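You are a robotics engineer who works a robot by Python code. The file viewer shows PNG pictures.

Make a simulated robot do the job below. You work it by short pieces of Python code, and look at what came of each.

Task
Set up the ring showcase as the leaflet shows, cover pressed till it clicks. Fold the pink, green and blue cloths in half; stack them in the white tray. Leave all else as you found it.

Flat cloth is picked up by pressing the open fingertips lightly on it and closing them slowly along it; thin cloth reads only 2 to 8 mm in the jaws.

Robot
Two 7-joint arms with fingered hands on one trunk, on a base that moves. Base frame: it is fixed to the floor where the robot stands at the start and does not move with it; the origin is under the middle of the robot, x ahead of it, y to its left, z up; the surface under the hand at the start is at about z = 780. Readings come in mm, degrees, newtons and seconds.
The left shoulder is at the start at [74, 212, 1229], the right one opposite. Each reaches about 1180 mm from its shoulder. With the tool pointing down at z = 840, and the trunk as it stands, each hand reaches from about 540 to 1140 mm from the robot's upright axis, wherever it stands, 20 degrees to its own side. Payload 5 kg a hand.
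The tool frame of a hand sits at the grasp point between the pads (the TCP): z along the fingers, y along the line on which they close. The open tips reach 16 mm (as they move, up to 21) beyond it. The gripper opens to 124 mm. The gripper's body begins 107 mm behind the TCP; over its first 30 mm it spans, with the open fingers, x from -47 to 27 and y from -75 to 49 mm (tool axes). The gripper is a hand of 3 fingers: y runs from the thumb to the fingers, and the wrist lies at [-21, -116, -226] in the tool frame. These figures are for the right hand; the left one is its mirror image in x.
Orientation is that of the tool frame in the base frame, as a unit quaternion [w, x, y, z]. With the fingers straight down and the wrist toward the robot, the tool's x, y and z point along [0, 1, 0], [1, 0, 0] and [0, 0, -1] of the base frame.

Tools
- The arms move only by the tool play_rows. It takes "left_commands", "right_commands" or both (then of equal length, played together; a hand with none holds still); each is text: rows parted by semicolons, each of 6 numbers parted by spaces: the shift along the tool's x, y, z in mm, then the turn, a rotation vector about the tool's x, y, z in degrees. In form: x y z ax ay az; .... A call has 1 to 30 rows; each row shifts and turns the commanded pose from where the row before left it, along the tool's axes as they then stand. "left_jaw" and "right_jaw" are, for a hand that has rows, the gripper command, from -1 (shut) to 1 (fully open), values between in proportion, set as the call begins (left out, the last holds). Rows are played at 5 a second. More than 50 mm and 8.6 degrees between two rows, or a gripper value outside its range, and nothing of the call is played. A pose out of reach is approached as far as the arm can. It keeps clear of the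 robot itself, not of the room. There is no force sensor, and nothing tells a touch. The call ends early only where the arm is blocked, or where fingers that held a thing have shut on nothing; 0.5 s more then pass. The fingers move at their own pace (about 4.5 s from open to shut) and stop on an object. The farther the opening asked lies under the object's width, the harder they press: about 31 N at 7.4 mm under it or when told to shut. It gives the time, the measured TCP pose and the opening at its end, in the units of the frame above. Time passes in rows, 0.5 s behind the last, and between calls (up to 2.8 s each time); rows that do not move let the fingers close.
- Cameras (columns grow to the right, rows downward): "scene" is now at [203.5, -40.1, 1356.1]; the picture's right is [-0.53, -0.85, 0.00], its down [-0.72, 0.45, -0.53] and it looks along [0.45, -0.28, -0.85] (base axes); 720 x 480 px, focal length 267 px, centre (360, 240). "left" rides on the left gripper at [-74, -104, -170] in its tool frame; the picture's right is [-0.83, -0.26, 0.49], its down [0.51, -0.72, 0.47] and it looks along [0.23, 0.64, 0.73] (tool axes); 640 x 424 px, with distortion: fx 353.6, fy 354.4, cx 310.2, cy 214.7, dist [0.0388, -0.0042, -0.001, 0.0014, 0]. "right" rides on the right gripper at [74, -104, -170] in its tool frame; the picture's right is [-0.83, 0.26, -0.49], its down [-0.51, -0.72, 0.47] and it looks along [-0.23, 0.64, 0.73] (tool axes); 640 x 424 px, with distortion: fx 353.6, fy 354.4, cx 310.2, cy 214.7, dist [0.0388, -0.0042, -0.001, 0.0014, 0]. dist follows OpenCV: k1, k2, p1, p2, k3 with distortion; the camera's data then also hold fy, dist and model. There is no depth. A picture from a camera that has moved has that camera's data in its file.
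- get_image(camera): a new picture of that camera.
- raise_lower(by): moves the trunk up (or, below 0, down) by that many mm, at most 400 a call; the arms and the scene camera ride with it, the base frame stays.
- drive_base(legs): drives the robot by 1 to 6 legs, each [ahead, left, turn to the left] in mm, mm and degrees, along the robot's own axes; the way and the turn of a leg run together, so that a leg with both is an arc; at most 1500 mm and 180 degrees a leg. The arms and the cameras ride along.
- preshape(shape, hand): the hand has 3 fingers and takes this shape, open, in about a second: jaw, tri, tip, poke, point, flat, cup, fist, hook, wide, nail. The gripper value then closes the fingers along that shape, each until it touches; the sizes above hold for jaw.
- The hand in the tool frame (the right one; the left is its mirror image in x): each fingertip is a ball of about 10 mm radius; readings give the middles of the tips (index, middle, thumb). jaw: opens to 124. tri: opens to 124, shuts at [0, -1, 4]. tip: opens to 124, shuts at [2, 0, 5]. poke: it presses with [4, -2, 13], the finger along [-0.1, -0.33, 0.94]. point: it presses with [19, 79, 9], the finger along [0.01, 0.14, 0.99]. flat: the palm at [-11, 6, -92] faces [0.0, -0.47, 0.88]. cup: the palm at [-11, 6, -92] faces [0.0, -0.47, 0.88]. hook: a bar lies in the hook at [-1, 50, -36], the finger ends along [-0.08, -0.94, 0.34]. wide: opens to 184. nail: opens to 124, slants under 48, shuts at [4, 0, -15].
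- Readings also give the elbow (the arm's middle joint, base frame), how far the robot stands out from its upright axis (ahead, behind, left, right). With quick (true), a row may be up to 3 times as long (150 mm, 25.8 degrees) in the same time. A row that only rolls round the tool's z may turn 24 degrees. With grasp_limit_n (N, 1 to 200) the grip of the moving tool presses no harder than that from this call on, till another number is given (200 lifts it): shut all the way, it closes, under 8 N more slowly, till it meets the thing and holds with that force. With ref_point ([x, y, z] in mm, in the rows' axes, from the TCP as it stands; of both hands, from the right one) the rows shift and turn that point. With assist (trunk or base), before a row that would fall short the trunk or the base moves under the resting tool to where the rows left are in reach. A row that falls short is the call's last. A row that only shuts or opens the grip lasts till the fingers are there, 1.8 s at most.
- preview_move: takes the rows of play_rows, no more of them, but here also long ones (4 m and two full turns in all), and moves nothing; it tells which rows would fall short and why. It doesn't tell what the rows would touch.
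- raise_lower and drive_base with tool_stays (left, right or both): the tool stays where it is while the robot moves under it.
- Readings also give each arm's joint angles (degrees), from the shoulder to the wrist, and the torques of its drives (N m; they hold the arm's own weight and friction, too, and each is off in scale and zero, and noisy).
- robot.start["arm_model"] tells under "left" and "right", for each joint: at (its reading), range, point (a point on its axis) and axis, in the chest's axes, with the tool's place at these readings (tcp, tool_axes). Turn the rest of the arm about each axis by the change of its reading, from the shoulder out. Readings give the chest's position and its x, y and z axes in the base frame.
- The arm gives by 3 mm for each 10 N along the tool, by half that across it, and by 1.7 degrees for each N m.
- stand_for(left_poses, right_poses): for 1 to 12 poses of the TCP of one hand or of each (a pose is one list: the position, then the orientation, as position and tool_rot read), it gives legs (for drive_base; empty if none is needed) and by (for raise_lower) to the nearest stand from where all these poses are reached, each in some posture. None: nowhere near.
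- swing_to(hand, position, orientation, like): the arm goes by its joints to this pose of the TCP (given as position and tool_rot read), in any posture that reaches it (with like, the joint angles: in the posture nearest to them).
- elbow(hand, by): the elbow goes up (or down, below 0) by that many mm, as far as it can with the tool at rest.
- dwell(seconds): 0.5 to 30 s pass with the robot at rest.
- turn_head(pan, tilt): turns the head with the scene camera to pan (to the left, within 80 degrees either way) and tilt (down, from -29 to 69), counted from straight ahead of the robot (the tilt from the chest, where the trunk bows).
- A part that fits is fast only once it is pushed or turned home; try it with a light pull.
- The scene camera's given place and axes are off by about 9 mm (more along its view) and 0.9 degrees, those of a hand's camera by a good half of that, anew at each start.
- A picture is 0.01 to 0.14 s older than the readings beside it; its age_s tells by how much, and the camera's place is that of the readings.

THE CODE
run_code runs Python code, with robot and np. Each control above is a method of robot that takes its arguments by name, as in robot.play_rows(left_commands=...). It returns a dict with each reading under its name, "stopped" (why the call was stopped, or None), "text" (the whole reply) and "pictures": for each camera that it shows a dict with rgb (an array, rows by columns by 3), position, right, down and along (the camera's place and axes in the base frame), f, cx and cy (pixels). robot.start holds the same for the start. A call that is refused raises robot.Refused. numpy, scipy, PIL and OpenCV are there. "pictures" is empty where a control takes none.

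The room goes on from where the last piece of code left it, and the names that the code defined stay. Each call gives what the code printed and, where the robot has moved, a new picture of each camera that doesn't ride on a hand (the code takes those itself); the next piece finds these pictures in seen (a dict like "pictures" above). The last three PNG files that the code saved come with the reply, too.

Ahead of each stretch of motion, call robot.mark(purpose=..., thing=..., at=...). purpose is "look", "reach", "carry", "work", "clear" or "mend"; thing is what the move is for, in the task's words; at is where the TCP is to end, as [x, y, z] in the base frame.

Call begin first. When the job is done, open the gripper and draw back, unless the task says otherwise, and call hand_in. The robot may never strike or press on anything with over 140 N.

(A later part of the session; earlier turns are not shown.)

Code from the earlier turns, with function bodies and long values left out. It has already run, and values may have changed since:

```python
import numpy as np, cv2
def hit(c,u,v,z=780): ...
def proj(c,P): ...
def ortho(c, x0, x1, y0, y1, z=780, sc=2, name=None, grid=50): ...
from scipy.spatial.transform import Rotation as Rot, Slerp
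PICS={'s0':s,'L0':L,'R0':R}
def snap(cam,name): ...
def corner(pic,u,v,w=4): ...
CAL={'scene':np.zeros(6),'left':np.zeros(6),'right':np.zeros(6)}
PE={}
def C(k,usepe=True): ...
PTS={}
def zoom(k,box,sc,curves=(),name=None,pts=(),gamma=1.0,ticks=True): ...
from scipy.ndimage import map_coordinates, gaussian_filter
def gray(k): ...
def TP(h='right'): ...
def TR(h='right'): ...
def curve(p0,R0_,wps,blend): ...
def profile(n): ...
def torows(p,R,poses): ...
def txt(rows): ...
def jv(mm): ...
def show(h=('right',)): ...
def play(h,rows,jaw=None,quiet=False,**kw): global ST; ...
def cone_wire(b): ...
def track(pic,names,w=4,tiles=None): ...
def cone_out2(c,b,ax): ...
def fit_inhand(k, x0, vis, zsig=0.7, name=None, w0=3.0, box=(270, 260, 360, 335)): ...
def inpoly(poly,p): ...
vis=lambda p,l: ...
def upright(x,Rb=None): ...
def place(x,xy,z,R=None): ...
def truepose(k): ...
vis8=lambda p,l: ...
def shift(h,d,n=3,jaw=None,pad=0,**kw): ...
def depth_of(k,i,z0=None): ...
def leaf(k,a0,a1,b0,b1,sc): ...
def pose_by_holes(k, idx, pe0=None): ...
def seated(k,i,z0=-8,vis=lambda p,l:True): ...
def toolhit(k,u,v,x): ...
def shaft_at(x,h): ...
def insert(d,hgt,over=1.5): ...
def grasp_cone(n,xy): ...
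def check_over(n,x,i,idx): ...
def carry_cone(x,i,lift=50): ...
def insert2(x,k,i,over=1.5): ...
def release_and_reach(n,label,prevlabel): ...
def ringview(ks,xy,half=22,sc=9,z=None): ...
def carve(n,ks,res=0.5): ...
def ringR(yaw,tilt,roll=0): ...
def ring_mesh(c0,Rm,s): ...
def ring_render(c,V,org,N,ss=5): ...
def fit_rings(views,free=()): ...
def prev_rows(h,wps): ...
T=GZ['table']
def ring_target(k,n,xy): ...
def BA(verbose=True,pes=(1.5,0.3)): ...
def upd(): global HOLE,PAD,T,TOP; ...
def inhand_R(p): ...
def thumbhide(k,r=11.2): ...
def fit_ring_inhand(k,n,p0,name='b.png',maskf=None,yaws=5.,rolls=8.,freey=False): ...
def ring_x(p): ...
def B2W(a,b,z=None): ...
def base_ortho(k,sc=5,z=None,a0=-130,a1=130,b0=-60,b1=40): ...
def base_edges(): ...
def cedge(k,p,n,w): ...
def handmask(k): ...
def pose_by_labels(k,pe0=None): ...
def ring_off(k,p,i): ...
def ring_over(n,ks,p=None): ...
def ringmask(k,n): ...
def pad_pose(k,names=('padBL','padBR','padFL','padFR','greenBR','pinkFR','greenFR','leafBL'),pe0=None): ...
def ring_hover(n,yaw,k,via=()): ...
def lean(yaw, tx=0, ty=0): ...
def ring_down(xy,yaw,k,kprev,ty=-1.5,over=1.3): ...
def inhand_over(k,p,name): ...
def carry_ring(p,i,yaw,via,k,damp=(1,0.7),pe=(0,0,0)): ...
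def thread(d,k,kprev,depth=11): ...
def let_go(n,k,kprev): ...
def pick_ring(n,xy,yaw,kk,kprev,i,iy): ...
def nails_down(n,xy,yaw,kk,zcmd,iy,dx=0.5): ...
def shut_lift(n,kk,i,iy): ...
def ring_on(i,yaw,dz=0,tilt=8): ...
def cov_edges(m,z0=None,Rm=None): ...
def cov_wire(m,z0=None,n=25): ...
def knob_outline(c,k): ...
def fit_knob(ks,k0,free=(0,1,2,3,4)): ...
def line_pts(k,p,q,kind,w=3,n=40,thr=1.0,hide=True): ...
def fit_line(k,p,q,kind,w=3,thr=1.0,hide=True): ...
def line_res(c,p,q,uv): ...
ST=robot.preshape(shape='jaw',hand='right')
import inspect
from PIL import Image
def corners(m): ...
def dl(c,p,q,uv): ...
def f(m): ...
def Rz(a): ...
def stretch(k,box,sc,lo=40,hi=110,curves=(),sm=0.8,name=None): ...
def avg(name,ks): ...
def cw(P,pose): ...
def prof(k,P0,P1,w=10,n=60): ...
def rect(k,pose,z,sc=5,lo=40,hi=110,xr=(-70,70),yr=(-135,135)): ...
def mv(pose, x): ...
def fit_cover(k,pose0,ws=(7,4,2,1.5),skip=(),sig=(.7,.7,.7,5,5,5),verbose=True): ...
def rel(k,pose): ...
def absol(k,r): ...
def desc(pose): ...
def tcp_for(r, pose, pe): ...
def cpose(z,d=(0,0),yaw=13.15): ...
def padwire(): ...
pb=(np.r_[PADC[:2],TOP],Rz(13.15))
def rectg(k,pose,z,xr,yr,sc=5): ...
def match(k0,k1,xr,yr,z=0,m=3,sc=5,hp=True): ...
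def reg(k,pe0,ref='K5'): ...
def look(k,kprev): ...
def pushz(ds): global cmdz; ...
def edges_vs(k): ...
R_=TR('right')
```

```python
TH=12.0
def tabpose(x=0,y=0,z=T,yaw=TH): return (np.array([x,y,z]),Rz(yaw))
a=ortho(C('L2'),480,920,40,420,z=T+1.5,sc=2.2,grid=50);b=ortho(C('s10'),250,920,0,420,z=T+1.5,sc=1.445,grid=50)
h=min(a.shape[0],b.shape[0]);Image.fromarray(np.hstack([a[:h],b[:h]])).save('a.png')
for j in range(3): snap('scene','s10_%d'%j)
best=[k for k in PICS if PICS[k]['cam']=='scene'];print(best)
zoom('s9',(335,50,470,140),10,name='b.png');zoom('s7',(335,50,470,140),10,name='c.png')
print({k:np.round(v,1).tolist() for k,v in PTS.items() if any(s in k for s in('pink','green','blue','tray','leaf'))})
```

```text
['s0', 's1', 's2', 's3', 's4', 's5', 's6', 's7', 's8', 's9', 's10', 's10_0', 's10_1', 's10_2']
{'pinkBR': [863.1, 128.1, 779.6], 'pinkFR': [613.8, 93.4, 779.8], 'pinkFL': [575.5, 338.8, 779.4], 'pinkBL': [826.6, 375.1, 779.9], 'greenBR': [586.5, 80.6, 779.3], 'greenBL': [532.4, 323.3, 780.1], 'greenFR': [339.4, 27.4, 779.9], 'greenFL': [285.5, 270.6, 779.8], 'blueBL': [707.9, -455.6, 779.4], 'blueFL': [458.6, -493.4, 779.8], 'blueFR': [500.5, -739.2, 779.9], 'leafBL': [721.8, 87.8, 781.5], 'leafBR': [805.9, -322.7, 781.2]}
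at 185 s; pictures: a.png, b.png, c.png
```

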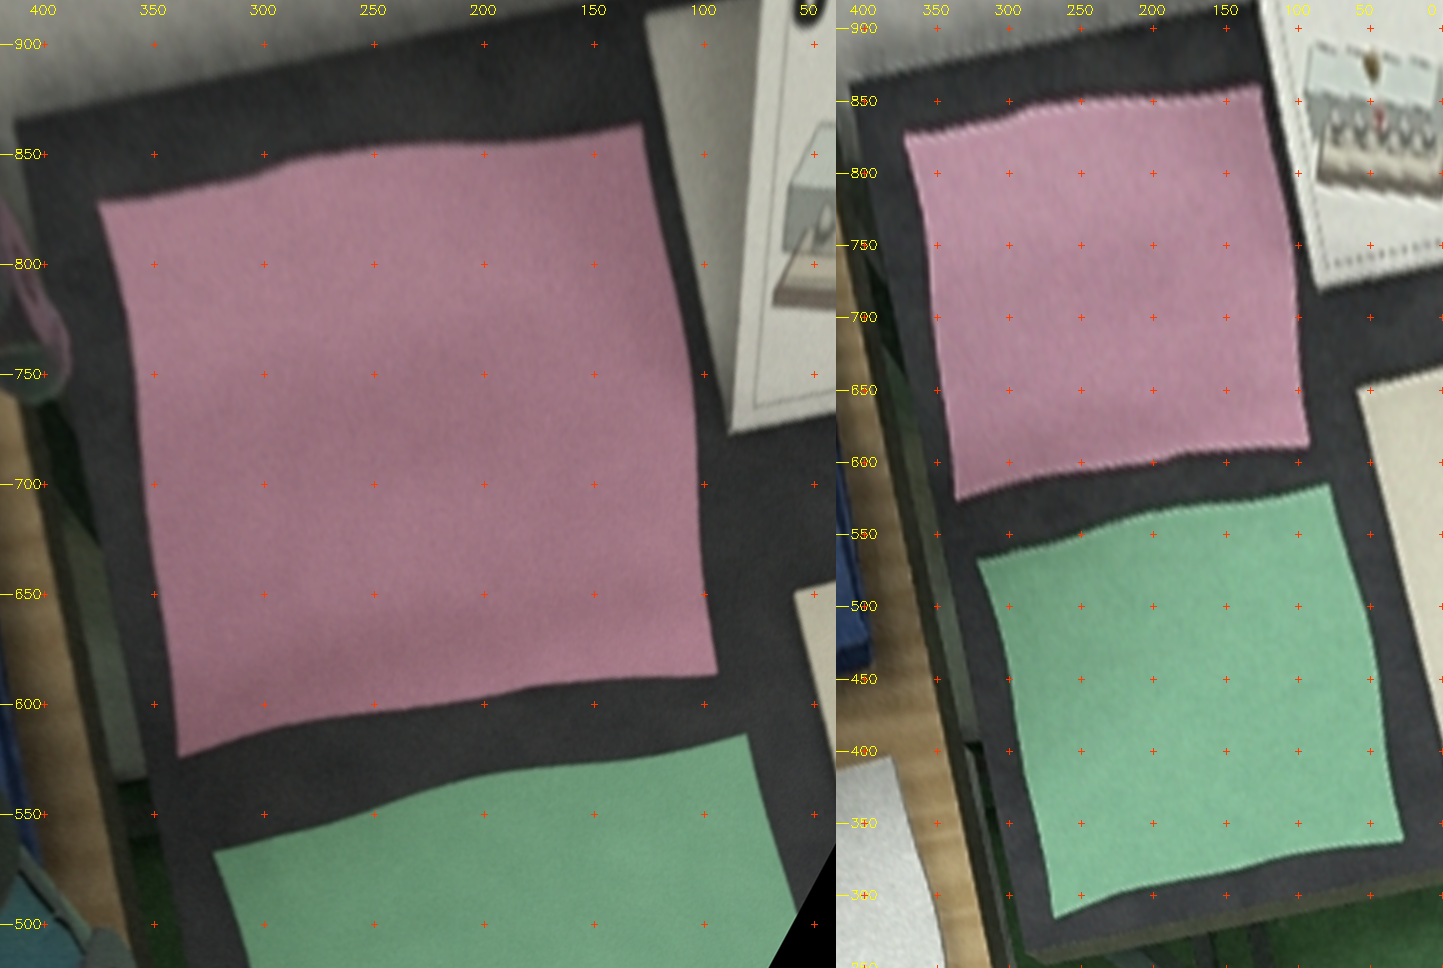

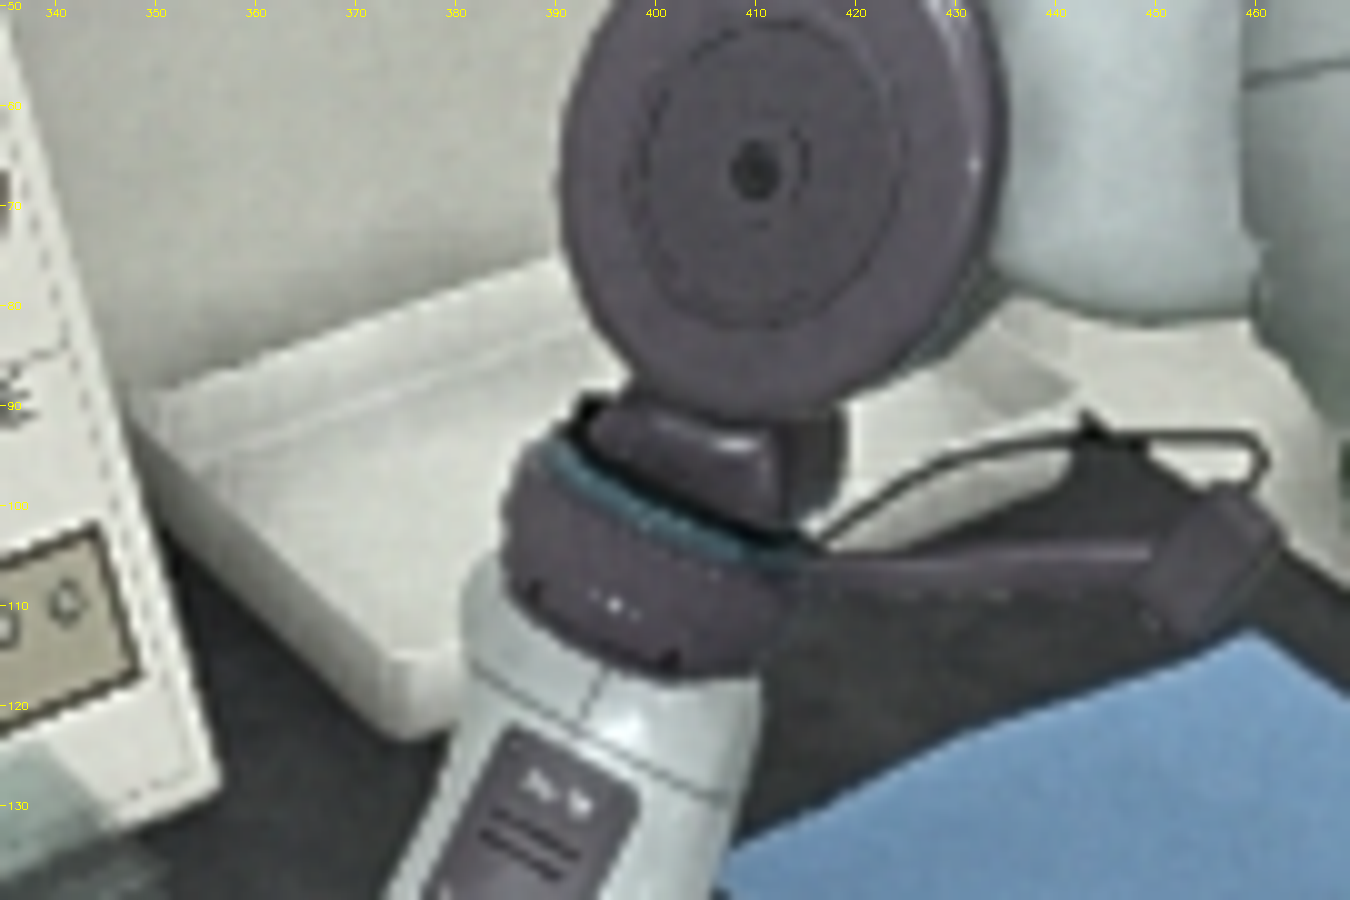

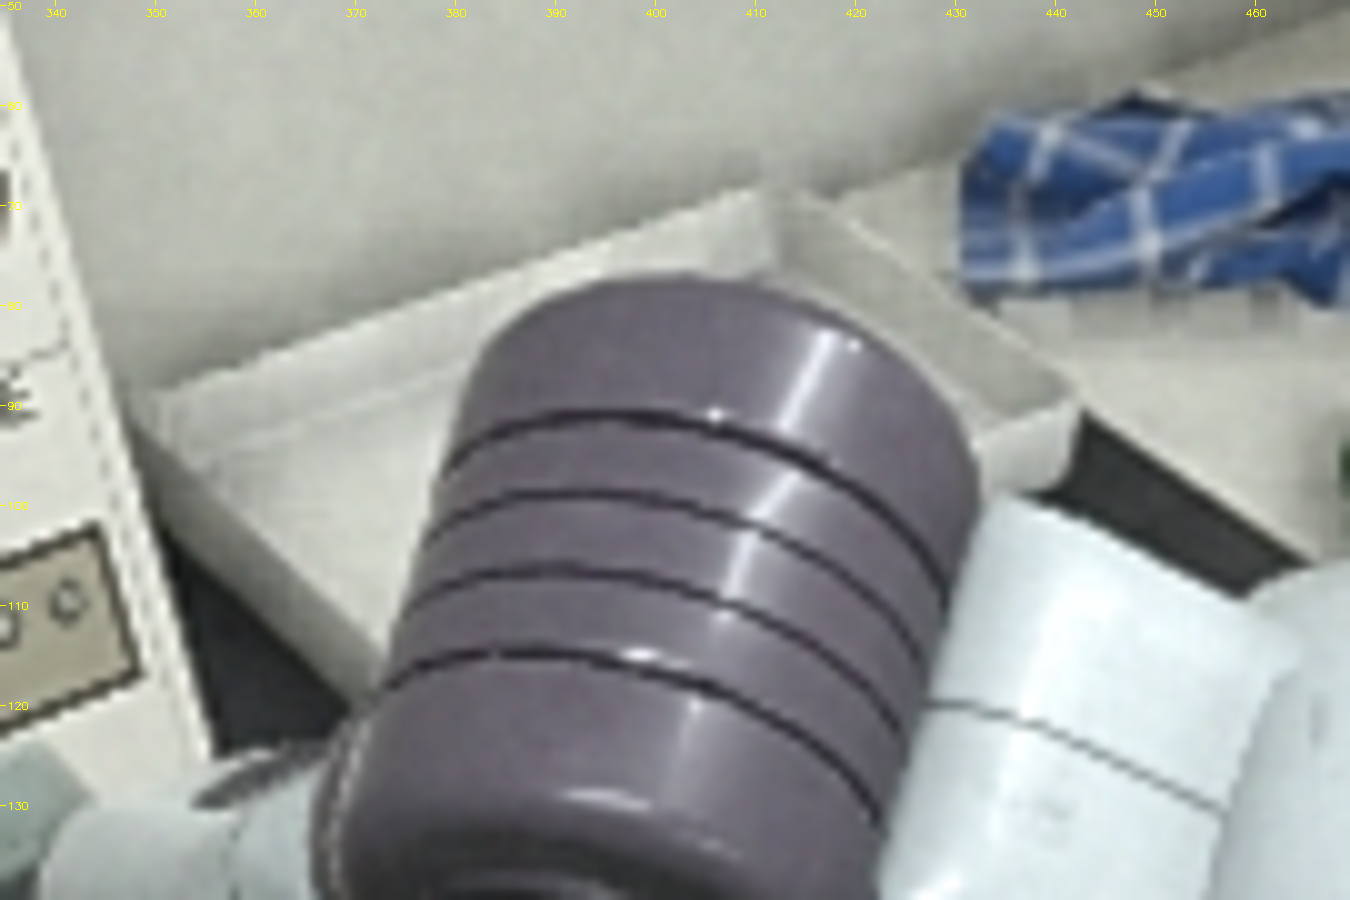

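```python
c=C('s9');print('FL foot',hit(c,374,123.8,T),'FR foot',hit(c,441,96.8,T))
for h in(30,35,40): print(h,[np.round(hit(c,u,v,T+h)[:2]).tolist() for u,v in[(373.5,115),(443,89),(412,67.5),(347,90)]])
# two-handed helpers
def plan2(wL,wR,step=40,blend=25,n=None):
    aL,LL=curve(TP('left'),TR('left'),wL,blend);aR,LR=curve(TP('right'),TR('right'),wR,blend)
    if n is None:
        n=1
        while np.diff(np.r_[0,profile(n)]).max()*max(LL,LR)>step: n+=1
    return torows(TP('left'),TR('left'),[aL(s*LL) for s in profile(n)]),torows(TP('right'),TR('right'),[aR(s*LR) for s in profile(n)])
def play2(rL,rR,jaw=None,**kw):
    global ST
    a={'left_commands':txt(rL),'right_commands':txt(rR)}
    if jaw is not None:
        j=np.broadcast_to(jaw,2);a['left_jaw']=jv(j[0]);a['right_jaw']=jv(j[1])
    ST=robot.play_rows(**a,**kw);show(('left','right'))
    if ST['stopped']: print(ST['text'])
def prev2(rL,rR): 
    r=robot.preview_move(left_commands=txt(rL),right_commands=txt(rR));print(r['text']);return r
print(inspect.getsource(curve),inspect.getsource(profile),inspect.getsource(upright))
def cloth_mask(k,col):
    im=gaussian_filter(np.asarray(PICS[k]['rgb']).astype(float),(.7,.7,0));r,g,b=im[...,0],im[...,1],im[...,2];s=im.sum(2)+30
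    return {'pink':(r-g)/s,'green':(g-r)/s,'blue':(b-r)/s}[col]
def outline(k,col,seed,z=T+1,half=190):
    c=dict(C(k));m=cloth_mask(k,col);g=gray(k);xs=np.arange(seed[0]-half,seed[0]+half,1.);ys=np.arange(seed[1]-half,seed[1]+half,1.);X,Y=np.meshgrid(xs,ys,indexing='ij')
    uv=proj(c,np.stack([X.ravel(),Y.ravel(),np.full(X.size,z)],1));M=map_coordinates(m*(np.asarray(c['rgb']).astype(float).sum(2)+30),[uv[:,1],uv[:,0]],order=1).reshape(X.shape)
    M=gaussian_filter(M,1);v=np.median(M[half-30:half+30,half-30:half+30]);B=(M>v*.5).astype(np.uint8)
    n,lab=cv2.connectedComponents(B);B=(lab==lab[half,half]);return np.stack([X[B],Y[B]],1)
def midline(pts,yaw,s):
    c0=pts.mean(0);a=np.radians(yaw);f=np.array([np.cos(a),np.sin(a)]);l=np.array([-np.sin(a),np.cos(a)]);A=(pts-c0)@f;B=(pts-c0)@l;out=[]
    for t in s:
        m=np.abs(B-t)<12;out.append(c0+f*A[m].mean()+l*t)
    m=np.abs(A)<15;return np.array(out),c0,(round(B[m].min()),round(B[m].max())),len(pts)**.5
for k in('L2','s10'): print(k,midline(outline(k,'pink',(720,234)),8.3,(90,0,-90)))
```

```text
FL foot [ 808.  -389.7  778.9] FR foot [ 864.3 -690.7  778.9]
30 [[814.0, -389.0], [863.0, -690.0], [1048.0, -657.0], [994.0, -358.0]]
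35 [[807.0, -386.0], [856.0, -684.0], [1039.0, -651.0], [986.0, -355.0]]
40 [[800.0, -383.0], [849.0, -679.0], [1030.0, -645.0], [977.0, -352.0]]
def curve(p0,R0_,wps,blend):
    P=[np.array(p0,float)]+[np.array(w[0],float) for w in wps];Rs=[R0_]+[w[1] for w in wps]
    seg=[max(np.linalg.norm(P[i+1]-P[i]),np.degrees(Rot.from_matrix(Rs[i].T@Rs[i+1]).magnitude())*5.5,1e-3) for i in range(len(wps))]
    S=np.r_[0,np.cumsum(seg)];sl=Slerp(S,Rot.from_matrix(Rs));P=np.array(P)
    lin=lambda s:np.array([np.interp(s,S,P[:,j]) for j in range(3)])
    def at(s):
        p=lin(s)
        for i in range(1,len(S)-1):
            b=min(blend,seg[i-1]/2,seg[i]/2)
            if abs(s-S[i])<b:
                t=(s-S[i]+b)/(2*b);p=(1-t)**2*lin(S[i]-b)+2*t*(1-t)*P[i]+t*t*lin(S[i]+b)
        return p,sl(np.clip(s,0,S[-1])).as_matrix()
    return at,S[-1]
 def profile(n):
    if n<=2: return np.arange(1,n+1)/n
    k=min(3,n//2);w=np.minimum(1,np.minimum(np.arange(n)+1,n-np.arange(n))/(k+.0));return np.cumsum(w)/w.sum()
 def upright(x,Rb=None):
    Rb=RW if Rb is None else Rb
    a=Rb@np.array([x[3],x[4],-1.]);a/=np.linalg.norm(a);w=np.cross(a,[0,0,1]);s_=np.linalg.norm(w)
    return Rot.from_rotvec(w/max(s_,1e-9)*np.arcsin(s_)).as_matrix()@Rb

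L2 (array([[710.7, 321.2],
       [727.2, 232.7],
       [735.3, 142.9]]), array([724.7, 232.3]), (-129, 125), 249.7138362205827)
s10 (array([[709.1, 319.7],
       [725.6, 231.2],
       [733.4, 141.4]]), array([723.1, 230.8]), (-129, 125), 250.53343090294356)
at 185 s; pictures: none, as the robot has not moved
```

```python
ml,c0,_,_=midline(outline('L2','pink',(720,234)),8.3,(85,-86));ml-=[.6,.5];print(ml)
def hands(yaw,inw,pitch=-1.8): return lean(yaw-inw,-1,pitch),lean(yaw+inw,1,pitch)
for inw in (10,16):
    RL,RR=hands(8.3,inw)
    wL=[(np.r_[ml[0]-[25,0],880],RL),(np.r_[ml[0],820],RL)]
    wR=[(np.array([510,-290,945.]),TR('right')),(np.array([630,100,905.]),RR),(np.r_[ml[1]-[12,0],860],RR),(np.r_[ml[1],820],RR)]
    rL,rR=plan2(wL,wR,step=45,blend=60);print(inw,len(rL));prev2(rL,rR)
```

```text
[[711.2 315.8]
 [734.4 146.4]]
10 17
every row is in reach
left fingertips at the last pose, as now bent (base frame): [[782.0, 305.0, 818.0], [784.0, 330.0, 817.0], [639.0, 318.0, 816.0]]
right fingertips at the last pose, as now bent (base frame): [[768.0, 167.0, 820.0], [776.0, 143.0, 821.0], [700.0, 135.0, 820.0]]
16 17
every row is in reach
left fingertips at the last pose, as now bent (base frame): [[780.0, 298.0, 818.0], [785.0, 323.0, 818.0], [640.0, 326.0, 816.0]]
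right fingertips at the last pose, as now bent (base frame): [[766.0, 170.0, 820.0], [776.0, 148.0, 820.0], [701.0, 131.0, 820.0]]
at 185 s; pictures: scene
```

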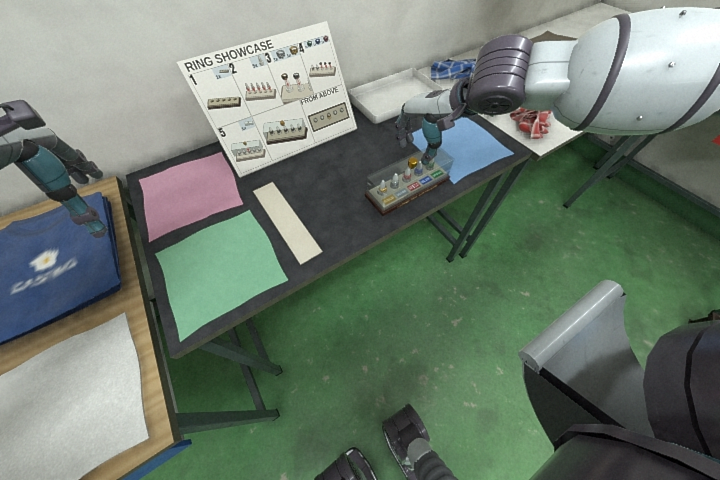

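```python
def prevpose(pL,RL,pR,RR,via=True):
    wL=[(np.array([650,330,930.]),RL),(pL,RL)];wR=[(np.array([600,60,930.]),RR),(pR,RR)]
    rL,rR=plan2(wL,wR,step=45,blend=60);r=robot.preview_move(left_commands=txt(rL),right_commands=txt(rR));print('\n'.join(l for l in r['text'].split('\n') if 'fingertips' not in l)[:700])
for inw,sp in((0,170),(10,170),(10,140),(10,110),(16,140)):
    RL,RR=hands(8.3,inw);c_=ml.mean(0);l_=(ml[0]-ml[1])/np.linalg.norm(ml[0]-ml[1]);print('inw',inw,'spacing',sp)
    prevpose(np.r_[c_+l_*sp/2,820],RL,np.r_[c_-l_*sp/2,820],RR)
B0=np.array(ST['robot x, y, heading']);
def rob(a,l,z,B=None):
    B=B0 if B is None else B;h=np.radians(B[2]);return np.array([B[0]+a*np.cos(h)-l*np.sin(h),B[1]+a*np.sin(h)+l*np.cos(h),z])
def pitched(R,yaw,ang): # top of the hand leans forward (along yaw) by ang
    return Rot.from_rotvec(np.radians(ang)*np.array([-np.sin(np.radians(yaw)),np.cos(np.radians(yaw)),0])).as_matrix()@R
for a_,z_,ang in((1040,900,-20),(930,815,-20),(880,870,15),(1010,820,15)):
    RL,RR=hands(11.6,14);print('ahead',a_,'lean',ang)
    prevpose(rob(a_,85,z_),pitched(RL,11.6,ang),rob(a_,-85,z_),pitched(RR,11.6,ang))
print({h:[(j['range']) for j in robot.start['arm_model'][h]['joints']] if 'joints' in robot.start['arm_model'][h] else robot.start['arm_model'][h].keys() for h in('left','right')})
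```

```text
inw 0 spacing 170
every row is in reach
inw 10 spacing 170
every row is in reach
inw 10 spacing 140
every row is in reach
inw 10 spacing 110
every row is in reach
inw 16 spacing 140
every row is in reach
ahead 1040 lean -20
every row is in reach
ahead 930 lean -20
every row is in reach
ahead 880 lean 15
every row is in reach
ahead 1010 lean 15
every row is in reach
{'left': dict_keys(['at', 'range', 'point', 'axis', 'slides', 'tcp', 'tool_axes']), 'right': dict_keys(['at', 'range', 'point', 'axis', 'slides', 'tcp', 'tool_axes'])}
at 185 s; pictures: scene
```

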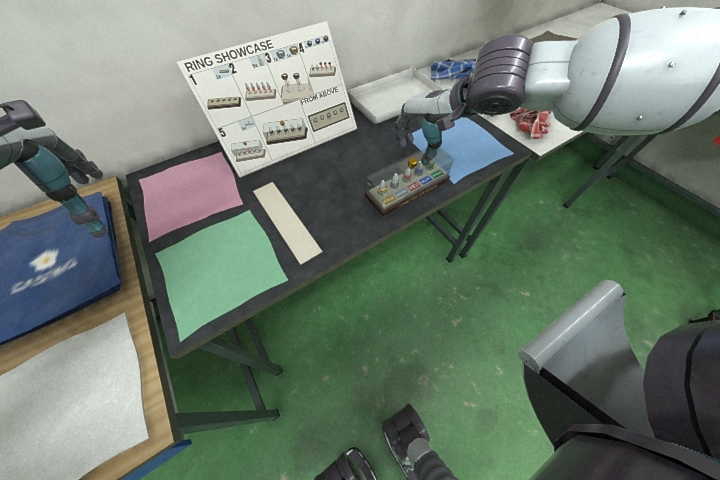

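```python
ims=[]
prevR=None;names=list(PICS)
for k in ('s0','s1','s2','s3','s4','s5','s6','s7','s8','s9'):
    i=names.index(k);near=[n for n in (names[i-1],names[i+1]) if PICS[n]['cam']=='right']
    print(k,[(n,np.round(proj(C(k),np.array(C(n)['position']))[0]).tolist(),round(float((np.array(C(n)['position'])-C(k)['position'])@C(k)['along']))) for n in near])
for k,n in(('s9','P13'),('s10','L2'),('s0','L0'),('s0','R0'),('s1','R1'),('s1','L1')):
    P=np.array(C(n)['position']);u,v=proj(C(k),P)[0];d=(P-C(k)['position'])@C(k)['along'];print(k,n,u,v,d)
    if 0<u<720 and 0<v<480 and d>0:
        h=60*267/d;R_=PICS[n]['tR'];cur=[np.array([P+R_@np.array([a,0,0]) for a in np.arange(-30,31,10)])]
        ims.append(cv2.resize(zoom(k,(u-h,v-h,u+h,v+h),500/(2*h),curves=cur,pts=[P],ticks=False,gamma=.7),(500,500)))
Image.fromarray(np.hstack(ims[:3])).save('a.png')
```

```text
s0 []
s1 [('R0', [443.0, 49.0], 513)]
s2 [('R2', [362.0, 124.0], 534), ('R3', [372.0, 107.0], 565)]
s3 [('R3', [372.0, 107.0], 565), ('R4', [372.0, 107.0], 565)]
s4 [('R4', [372.0, 107.0], 565), ('R5', [378.0, 101.0], 588)]
s5 [('R7', [377.0, 117.0], 621), ('R8', [455.0, 150.0], 542)]
s6 [('R17', [475.0, 123.0], 502), ('R18', [311.0, 148.0], 521)]
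s7 [('P0', [339.0, 158.0], 430), ('P1', [212.0, 205.0], 468)]
s8 [('P1', [212.0, 206.0], 468), ('P2', [219.0, 216.0], 493)]
s9 [('P13', [447.0, 113.0], 533), ('S1', [196.0, 163.0], 545)]
s9 P13 446.5641324588199 113.10917291641499 532.752584194111
s10 L2 38.59742613019995 123.52751116664942 276.7272176204375
s0 L0 38.79301821274669 124.58717380458451 277.5501054530197
s0 R0 438.89234657615333 81.97710885817492 452.01265187462593
s1 R1 440.0597554797482 81.35728952200051 450.8578060373408
s1 L1 39.677039855365706 124.2937415615136 277.832492750249
at 185 s; pictures: a.png
```

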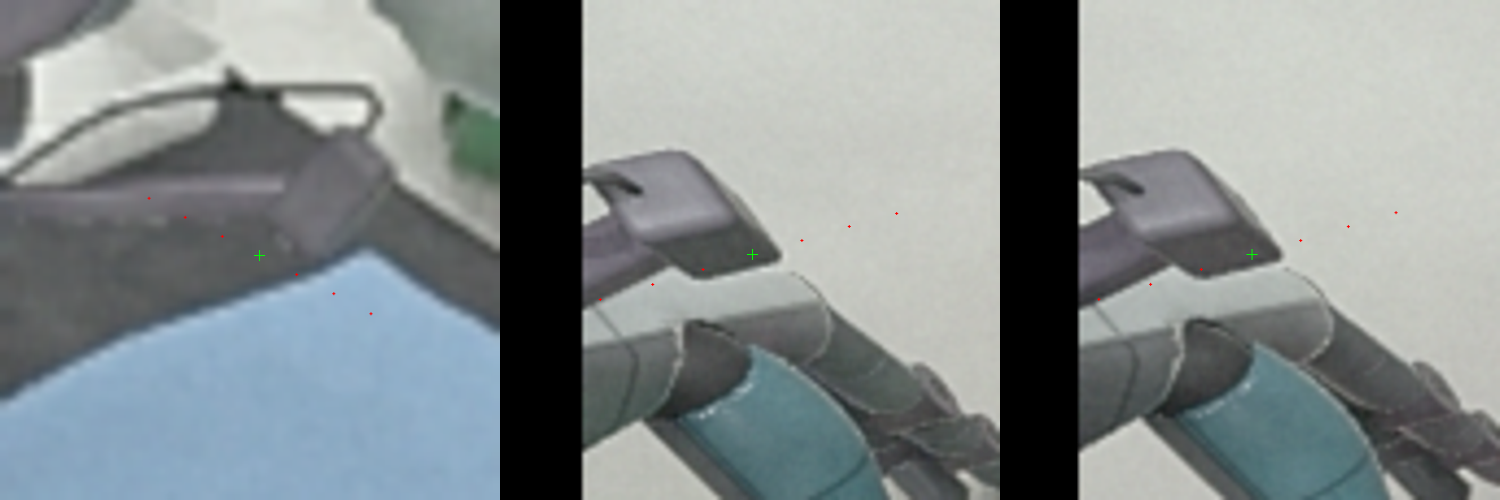

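```python
ml,c0,_,_=midline(outline('L2','pink',(720,234)),8.3,(105,-90));ml-=[.6,.5];print(ml)
def hands(yaw,inw=8.5,pitch=-1.6): return lean(yaw-inw,0,pitch),lean(yaw+inw,0,pitch)
RL,RR=hands(8.3)
wL=[(np.r_[ml[0]-[25,-4],875],RL),(np.r_[ml[0],815],RL)]
wR=[(np.array([510,-290,945.]),TR('right')),(np.array([630,95,905.]),RR),(np.r_[ml[1]-[14,0],855],RR),(np.r_[ml[1],815],RR)]
rL,rR=plan2(wL,wR,step=42,blend=60);print(len(rL))
robot.mark(purpose='reach',thing='pink cloth (middle line, both hands)',at=np.r_[ml[1],793].tolist())
play2(rL,rR,jaw=54)
snap('left','La');snap('right','Ra')
Image.fromarray(np.hstack([PICS['La']['rgb'],PICS['Ra']['rgb']])).save('a.png')
print(pad_pose('Ra',names=('pinkBR','pinkFR','pinkFL','pinkBL','greenBR','greenBL','leafBL','padBL')))
```

```text
[[706.4 335.3]
 [734.7 142.4]]
18
left t 189.2 p [706.6 335.8 814.8] yaw -0.2 z-axis [0.027, -0.001, -1.0] gap 53.2 [[-8.4, 37.2, 5.6], [14.1, 36.1, 5.9], [-0.4, -37.4, 2.3]] q [80.8, 31.7, -48.9, 75.6, 42.2, -61.8, 20.4] tau [41.42, 7.02, 20.87, 4.94, -0.37, 1.86, 0.71] stopped None
right t 189.2 p [736.6 142.9 819.4] yaw 16.6 z-axis [0.026, 0.011, -1.0] gap 53.8 [[9.5, 36.6, 4.9], [-16.7, 37.0, 5.0], [-0.1, -37.8, 2.6]] q [111.9, 20.7, -103.8, 74.1, 51.9, -51.7, 67.1] tau [47.66, -0.56, 20.06, 0.28, -1.04, 0.77, 0.36] stopped None
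None
at 189 s; pictures: scene, a.png
```

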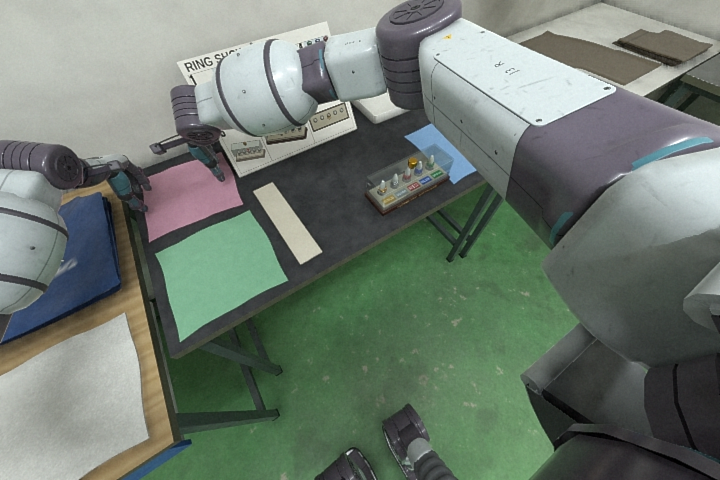

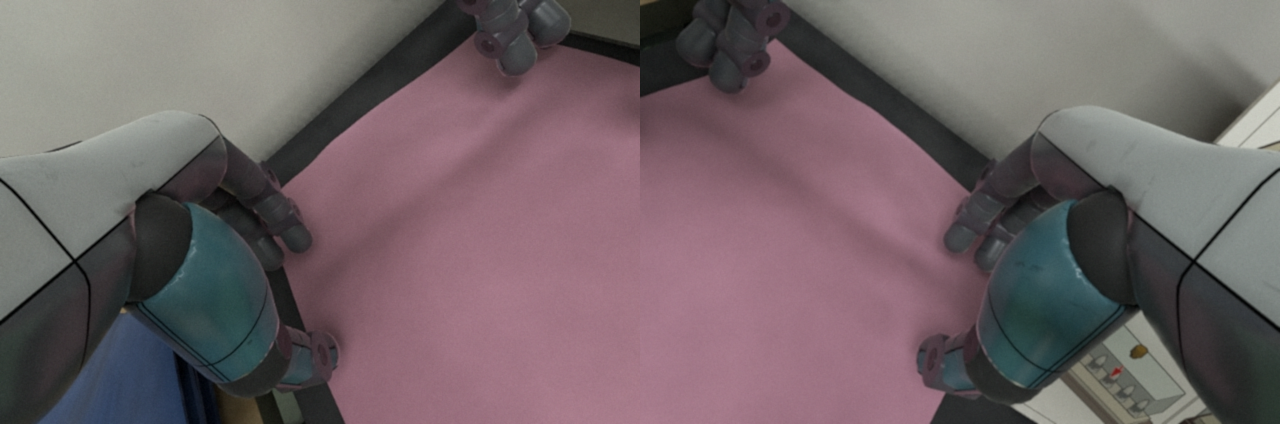

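```python
RL,RR=hands(8.3,8.5,-2.4)
CZ={}
def down2(pL,RL,pR,RR,n=4,jaw=None,**kw):
    rL,rR=plan2([(pL,RL)],[(pR,RR)],n=n);play2(rL,rR,jaw,**kw);CZ['left']=pL[2];CZ['right']=pR[2]
    print('lag',{h:round(TP(h)[2]-CZ[h],1) for h in CZ})
down2(np.r_[ml[0],793.5],RL,np.r_[ml[1],793.5],RR)
snap('left','Lb');snap('right','Rb')
Image.fromarray(np.hstack([zoom('Lb',(220,180,400,400),4),zoom('Rb',(240,180,420,400),4)])).save('a.png')
```

```text
left t 191.0 p [706.4 335.2 796.6] yaw -0.0 z-axis [0.04, 0.003, -0.999] gap 52.1 [[-8.4, 37.2, 5.6], [14.1, 36.1, 5.9], [-0.3, -37.0, 4.7]] q [79.6, 31.3, -49.0, 74.9, 41.0, -60.0, 20.5] tau [36.27, 5.33, 16.57, 2.43, -0.04, 1.24, 0.51] stopped None
right t 191.0 p [733.9 142.2 794.1] yaw 17.1 z-axis [0.04, 0.017, -0.999] gap 53.8 [[9.5, 36.6, 4.9], [-16.7, 37.0, 5.0], [-0.1, -37.8, 2.6]] q [109.7, 20.7, -103.8, 73.6, 48.6, -50.2, 68.5] tau [46.75, -0.68, 19.0, 0.17, -1.0, 0.48, 0.3] stopped None
lag {'left': np.float64(3.1), 'right': np.float64(0.6)}
at 191 s; pictures: scene, a.png
```

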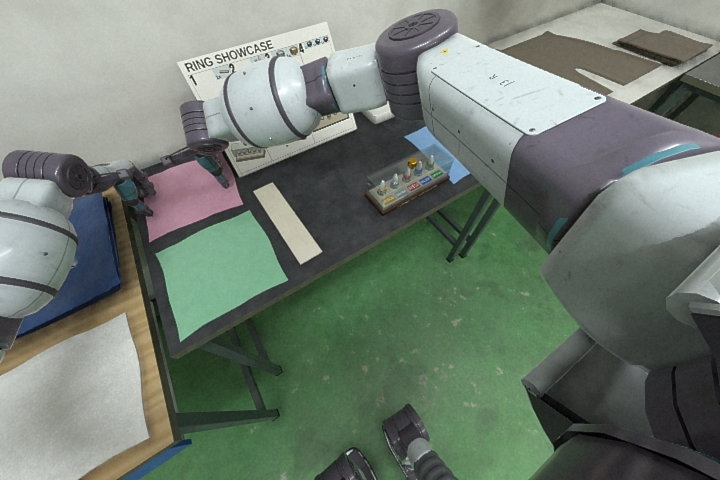

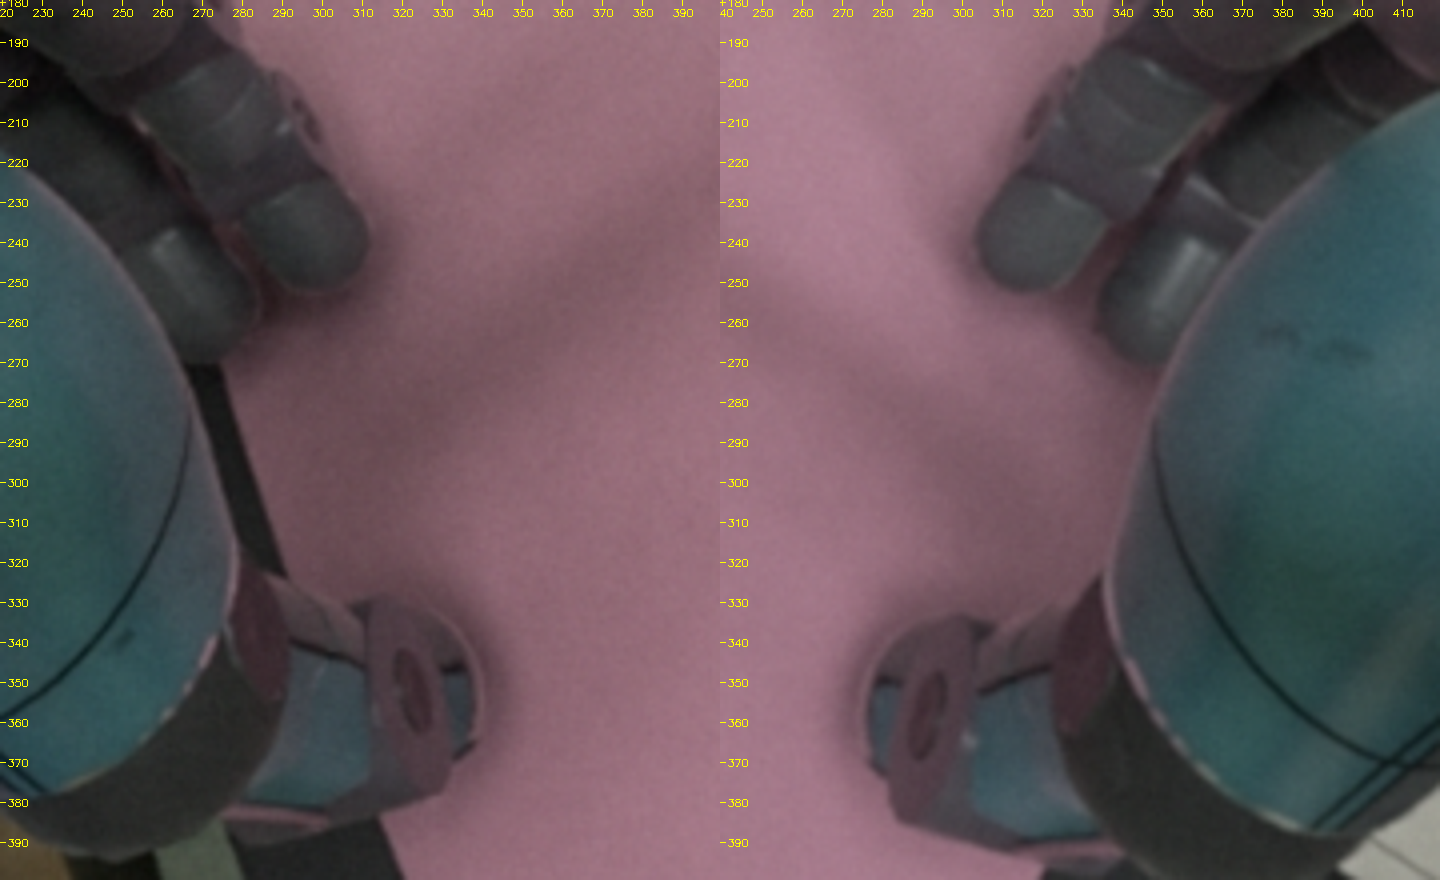

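```python
def dz2(dl,dr,jaw=None,pad=0,**kw):
    rL=[np.r_[TR('left').T@np.array([0,0,d]),0,0,0] for d in dl]+[np.zeros(6)]*pad;rR=[np.r_[TR('right').T@np.array([0,0,d]),0,0,0] for d in dr]+[np.zeros(6)]*pad
    play2(rL,rR,jaw,**kw);CZ['left']+=sum(dl);CZ['right']+=sum(dr);print('lag',{h:round(TP(h)[2]-CZ[h],1) for h in CZ})
dz2([.4],[-2.4])
```

```text
left t 191.4 p [706.1 335.2 796.5] yaw -0.0 z-axis [0.037, 0.003, -0.999] gap 52.1 [[-8.4, 37.2, 5.6], [14.1, 36.1, 5.9], [-0.3, -37.0, 4.7]] q [79.6, 31.2, -49.0, 74.8, 41.0, -60.0, 20.5] tau [37.71, 5.32, 17.93, 3.73, -0.12, 1.49, 0.51] stopped None
right t 191.4 p [733.5 142.1 793.9] yaw 17.1 z-axis [0.04, 0.017, -0.999] gap 53.8 [[9.5, 36.6, 4.9], [-16.7, 37.0, 5.0], [0.7, -37.2, 2.6]] q [109.6, 20.6, -103.8, 73.5, 48.6, -50.2, 68.4] tau [42.93, -0.89, 15.95, 0.35, -0.73, 0.34, 0.18] stopped None
lag {'left': np.float64(2.6), 'right': np.float64(2.8)}
at 191 s; pictures: scene
```

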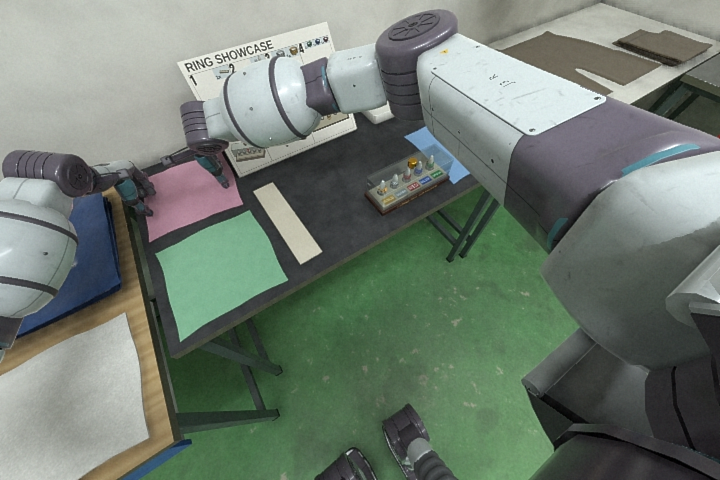

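```python
robot.mark(purpose='work',thing='fold the pink cloth in half (pinch its middle line and lift)',at=np.r_[ml[1],925].tolist())
dz2([],[],jaw=0,pad=4,grasp_limit_n=25)
snap('left','Lc');snap('right','Rc')
Image.fromarray(np.hstack([PICS['Lc']['rgb'],PICS['Rc']['rgb']])).save('b.png')
Image.fromarray(np.hstack([zoom('Lc',(220,180,400,400),4,gamma=.8),zoom('Rc',(240,180,420,400),4,gamma=.8)])).save('a.png')
```

```text
left t 194.5 p [705.5 335.1 795.4] yaw -0.0 z-axis [0.044, 0.001, -0.999] gap 0.0 [[-10.3, 3.2, 4.5], [15.6, 0.0, 3.6], [1.3, -6.5, 2.6]] q [79.3, 31.4, -48.9, 75.1, 40.8, -59.5, 20.6] tau [40.45, 6.25, 17.68, 5.01, -0.12, 1.78, 0.65] stopped None
right t 194.5 p [732.6 142.8 793.5] yaw 17.1 z-axis [0.039, 0.016, -0.999] gap 0.0 [[8.5, 3.4, 4.7], [-14.8, 1.5, 3.9], [-0.6, -8.9, 3.8]] q [109.6, 20.6, -103.8, 73.6, 48.8, -50.2, 68.3] tau [44.93, -0.38, 16.82, -0.5, -1.33, 0.46, 0.31] stopped None
lag {'left': np.float64(1.5), 'right': np.float64(2.4)}
at 195 s; pictures: scene, b.png, a.png
```

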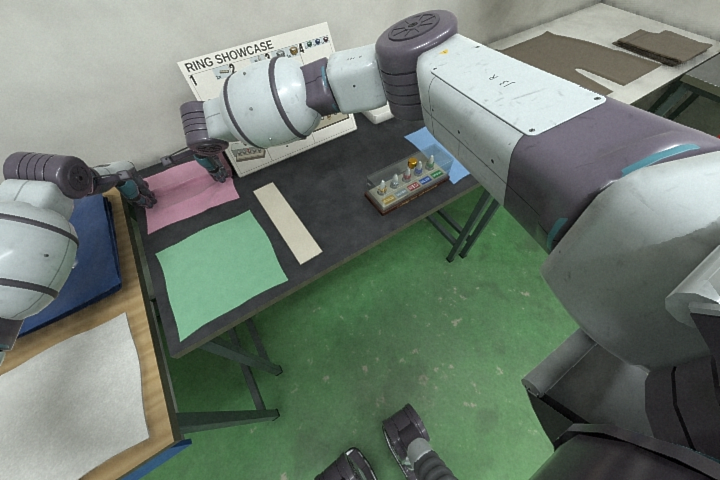

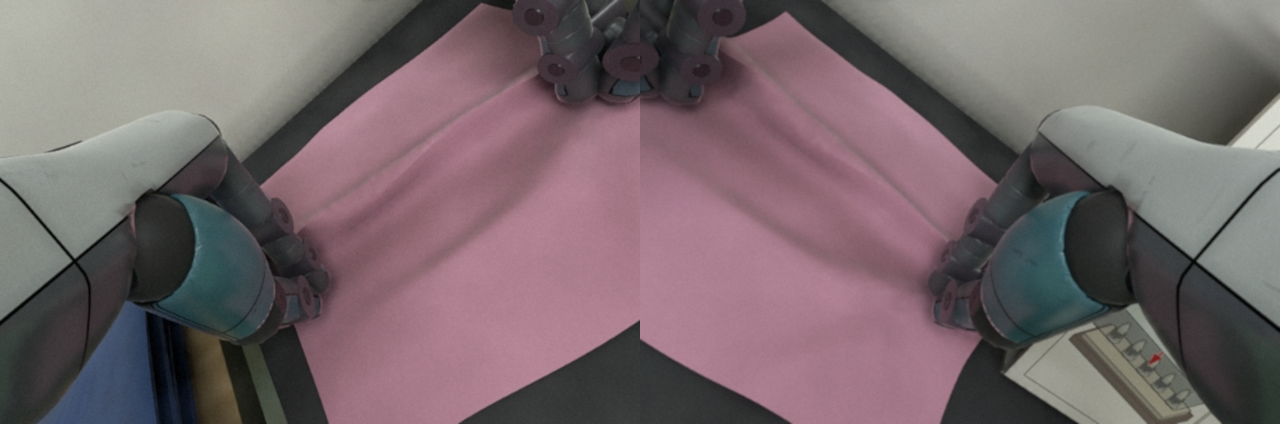

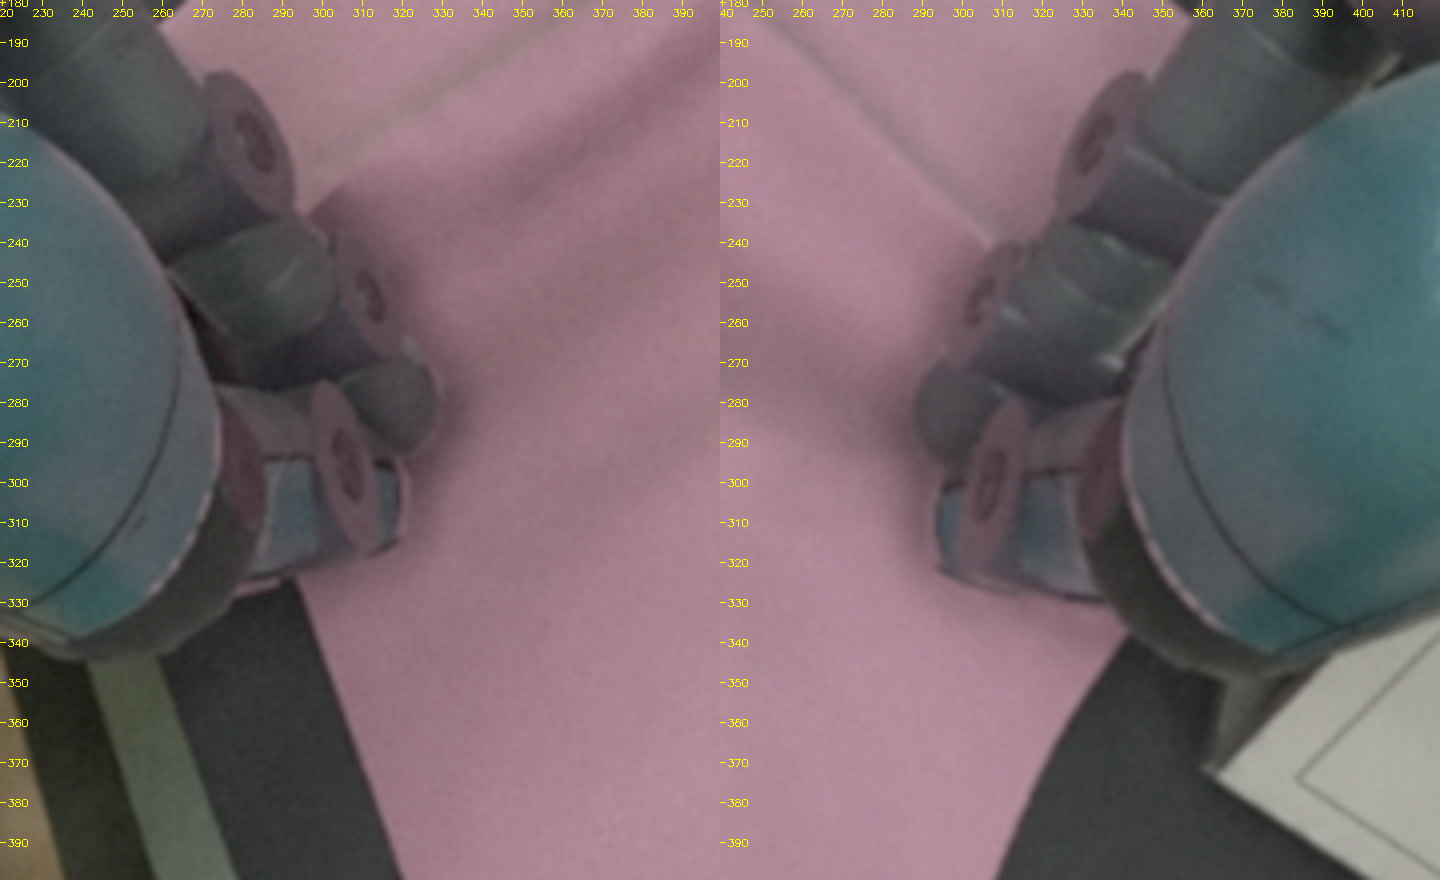

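```python
for j in range(3): snap('left','Lc%d'%j);snap('right','Rc%d'%j)
avg('Lc',['Lc','Lc0','Lc1','Lc2']);avg('Rc',['Rc','Rc0','Rc1','Rc2'])
Image.fromarray(np.hstack([zoom('Lc',(480,0,640,150),5,gamma=.7),zoom('Rc',(0,0,160,150),5,gamma=.7)])).save('a.png')
a=ortho(C('Lc'),560,900,60,400,z=T+1.5,sc=2.2,grid=50);b=ortho(C('Rc'),560,900,60,400,z=T+1.5,sc=2.2,grid=50)
Image.fromarray(np.hstack([a,b])).save('b.png')
a=ortho(C('Lb'),560,900,60,400,z=T+1.5,sc=2.2,grid=50);b=ortho(C('Rb'),560,900,60,400,z=T+1.5,sc=2.2,grid=50)
Image.fromarray(np.hstack([a,b])).save('c.png')
```

```text
at 197 s; pictures: a.png, b.png, c.png
```

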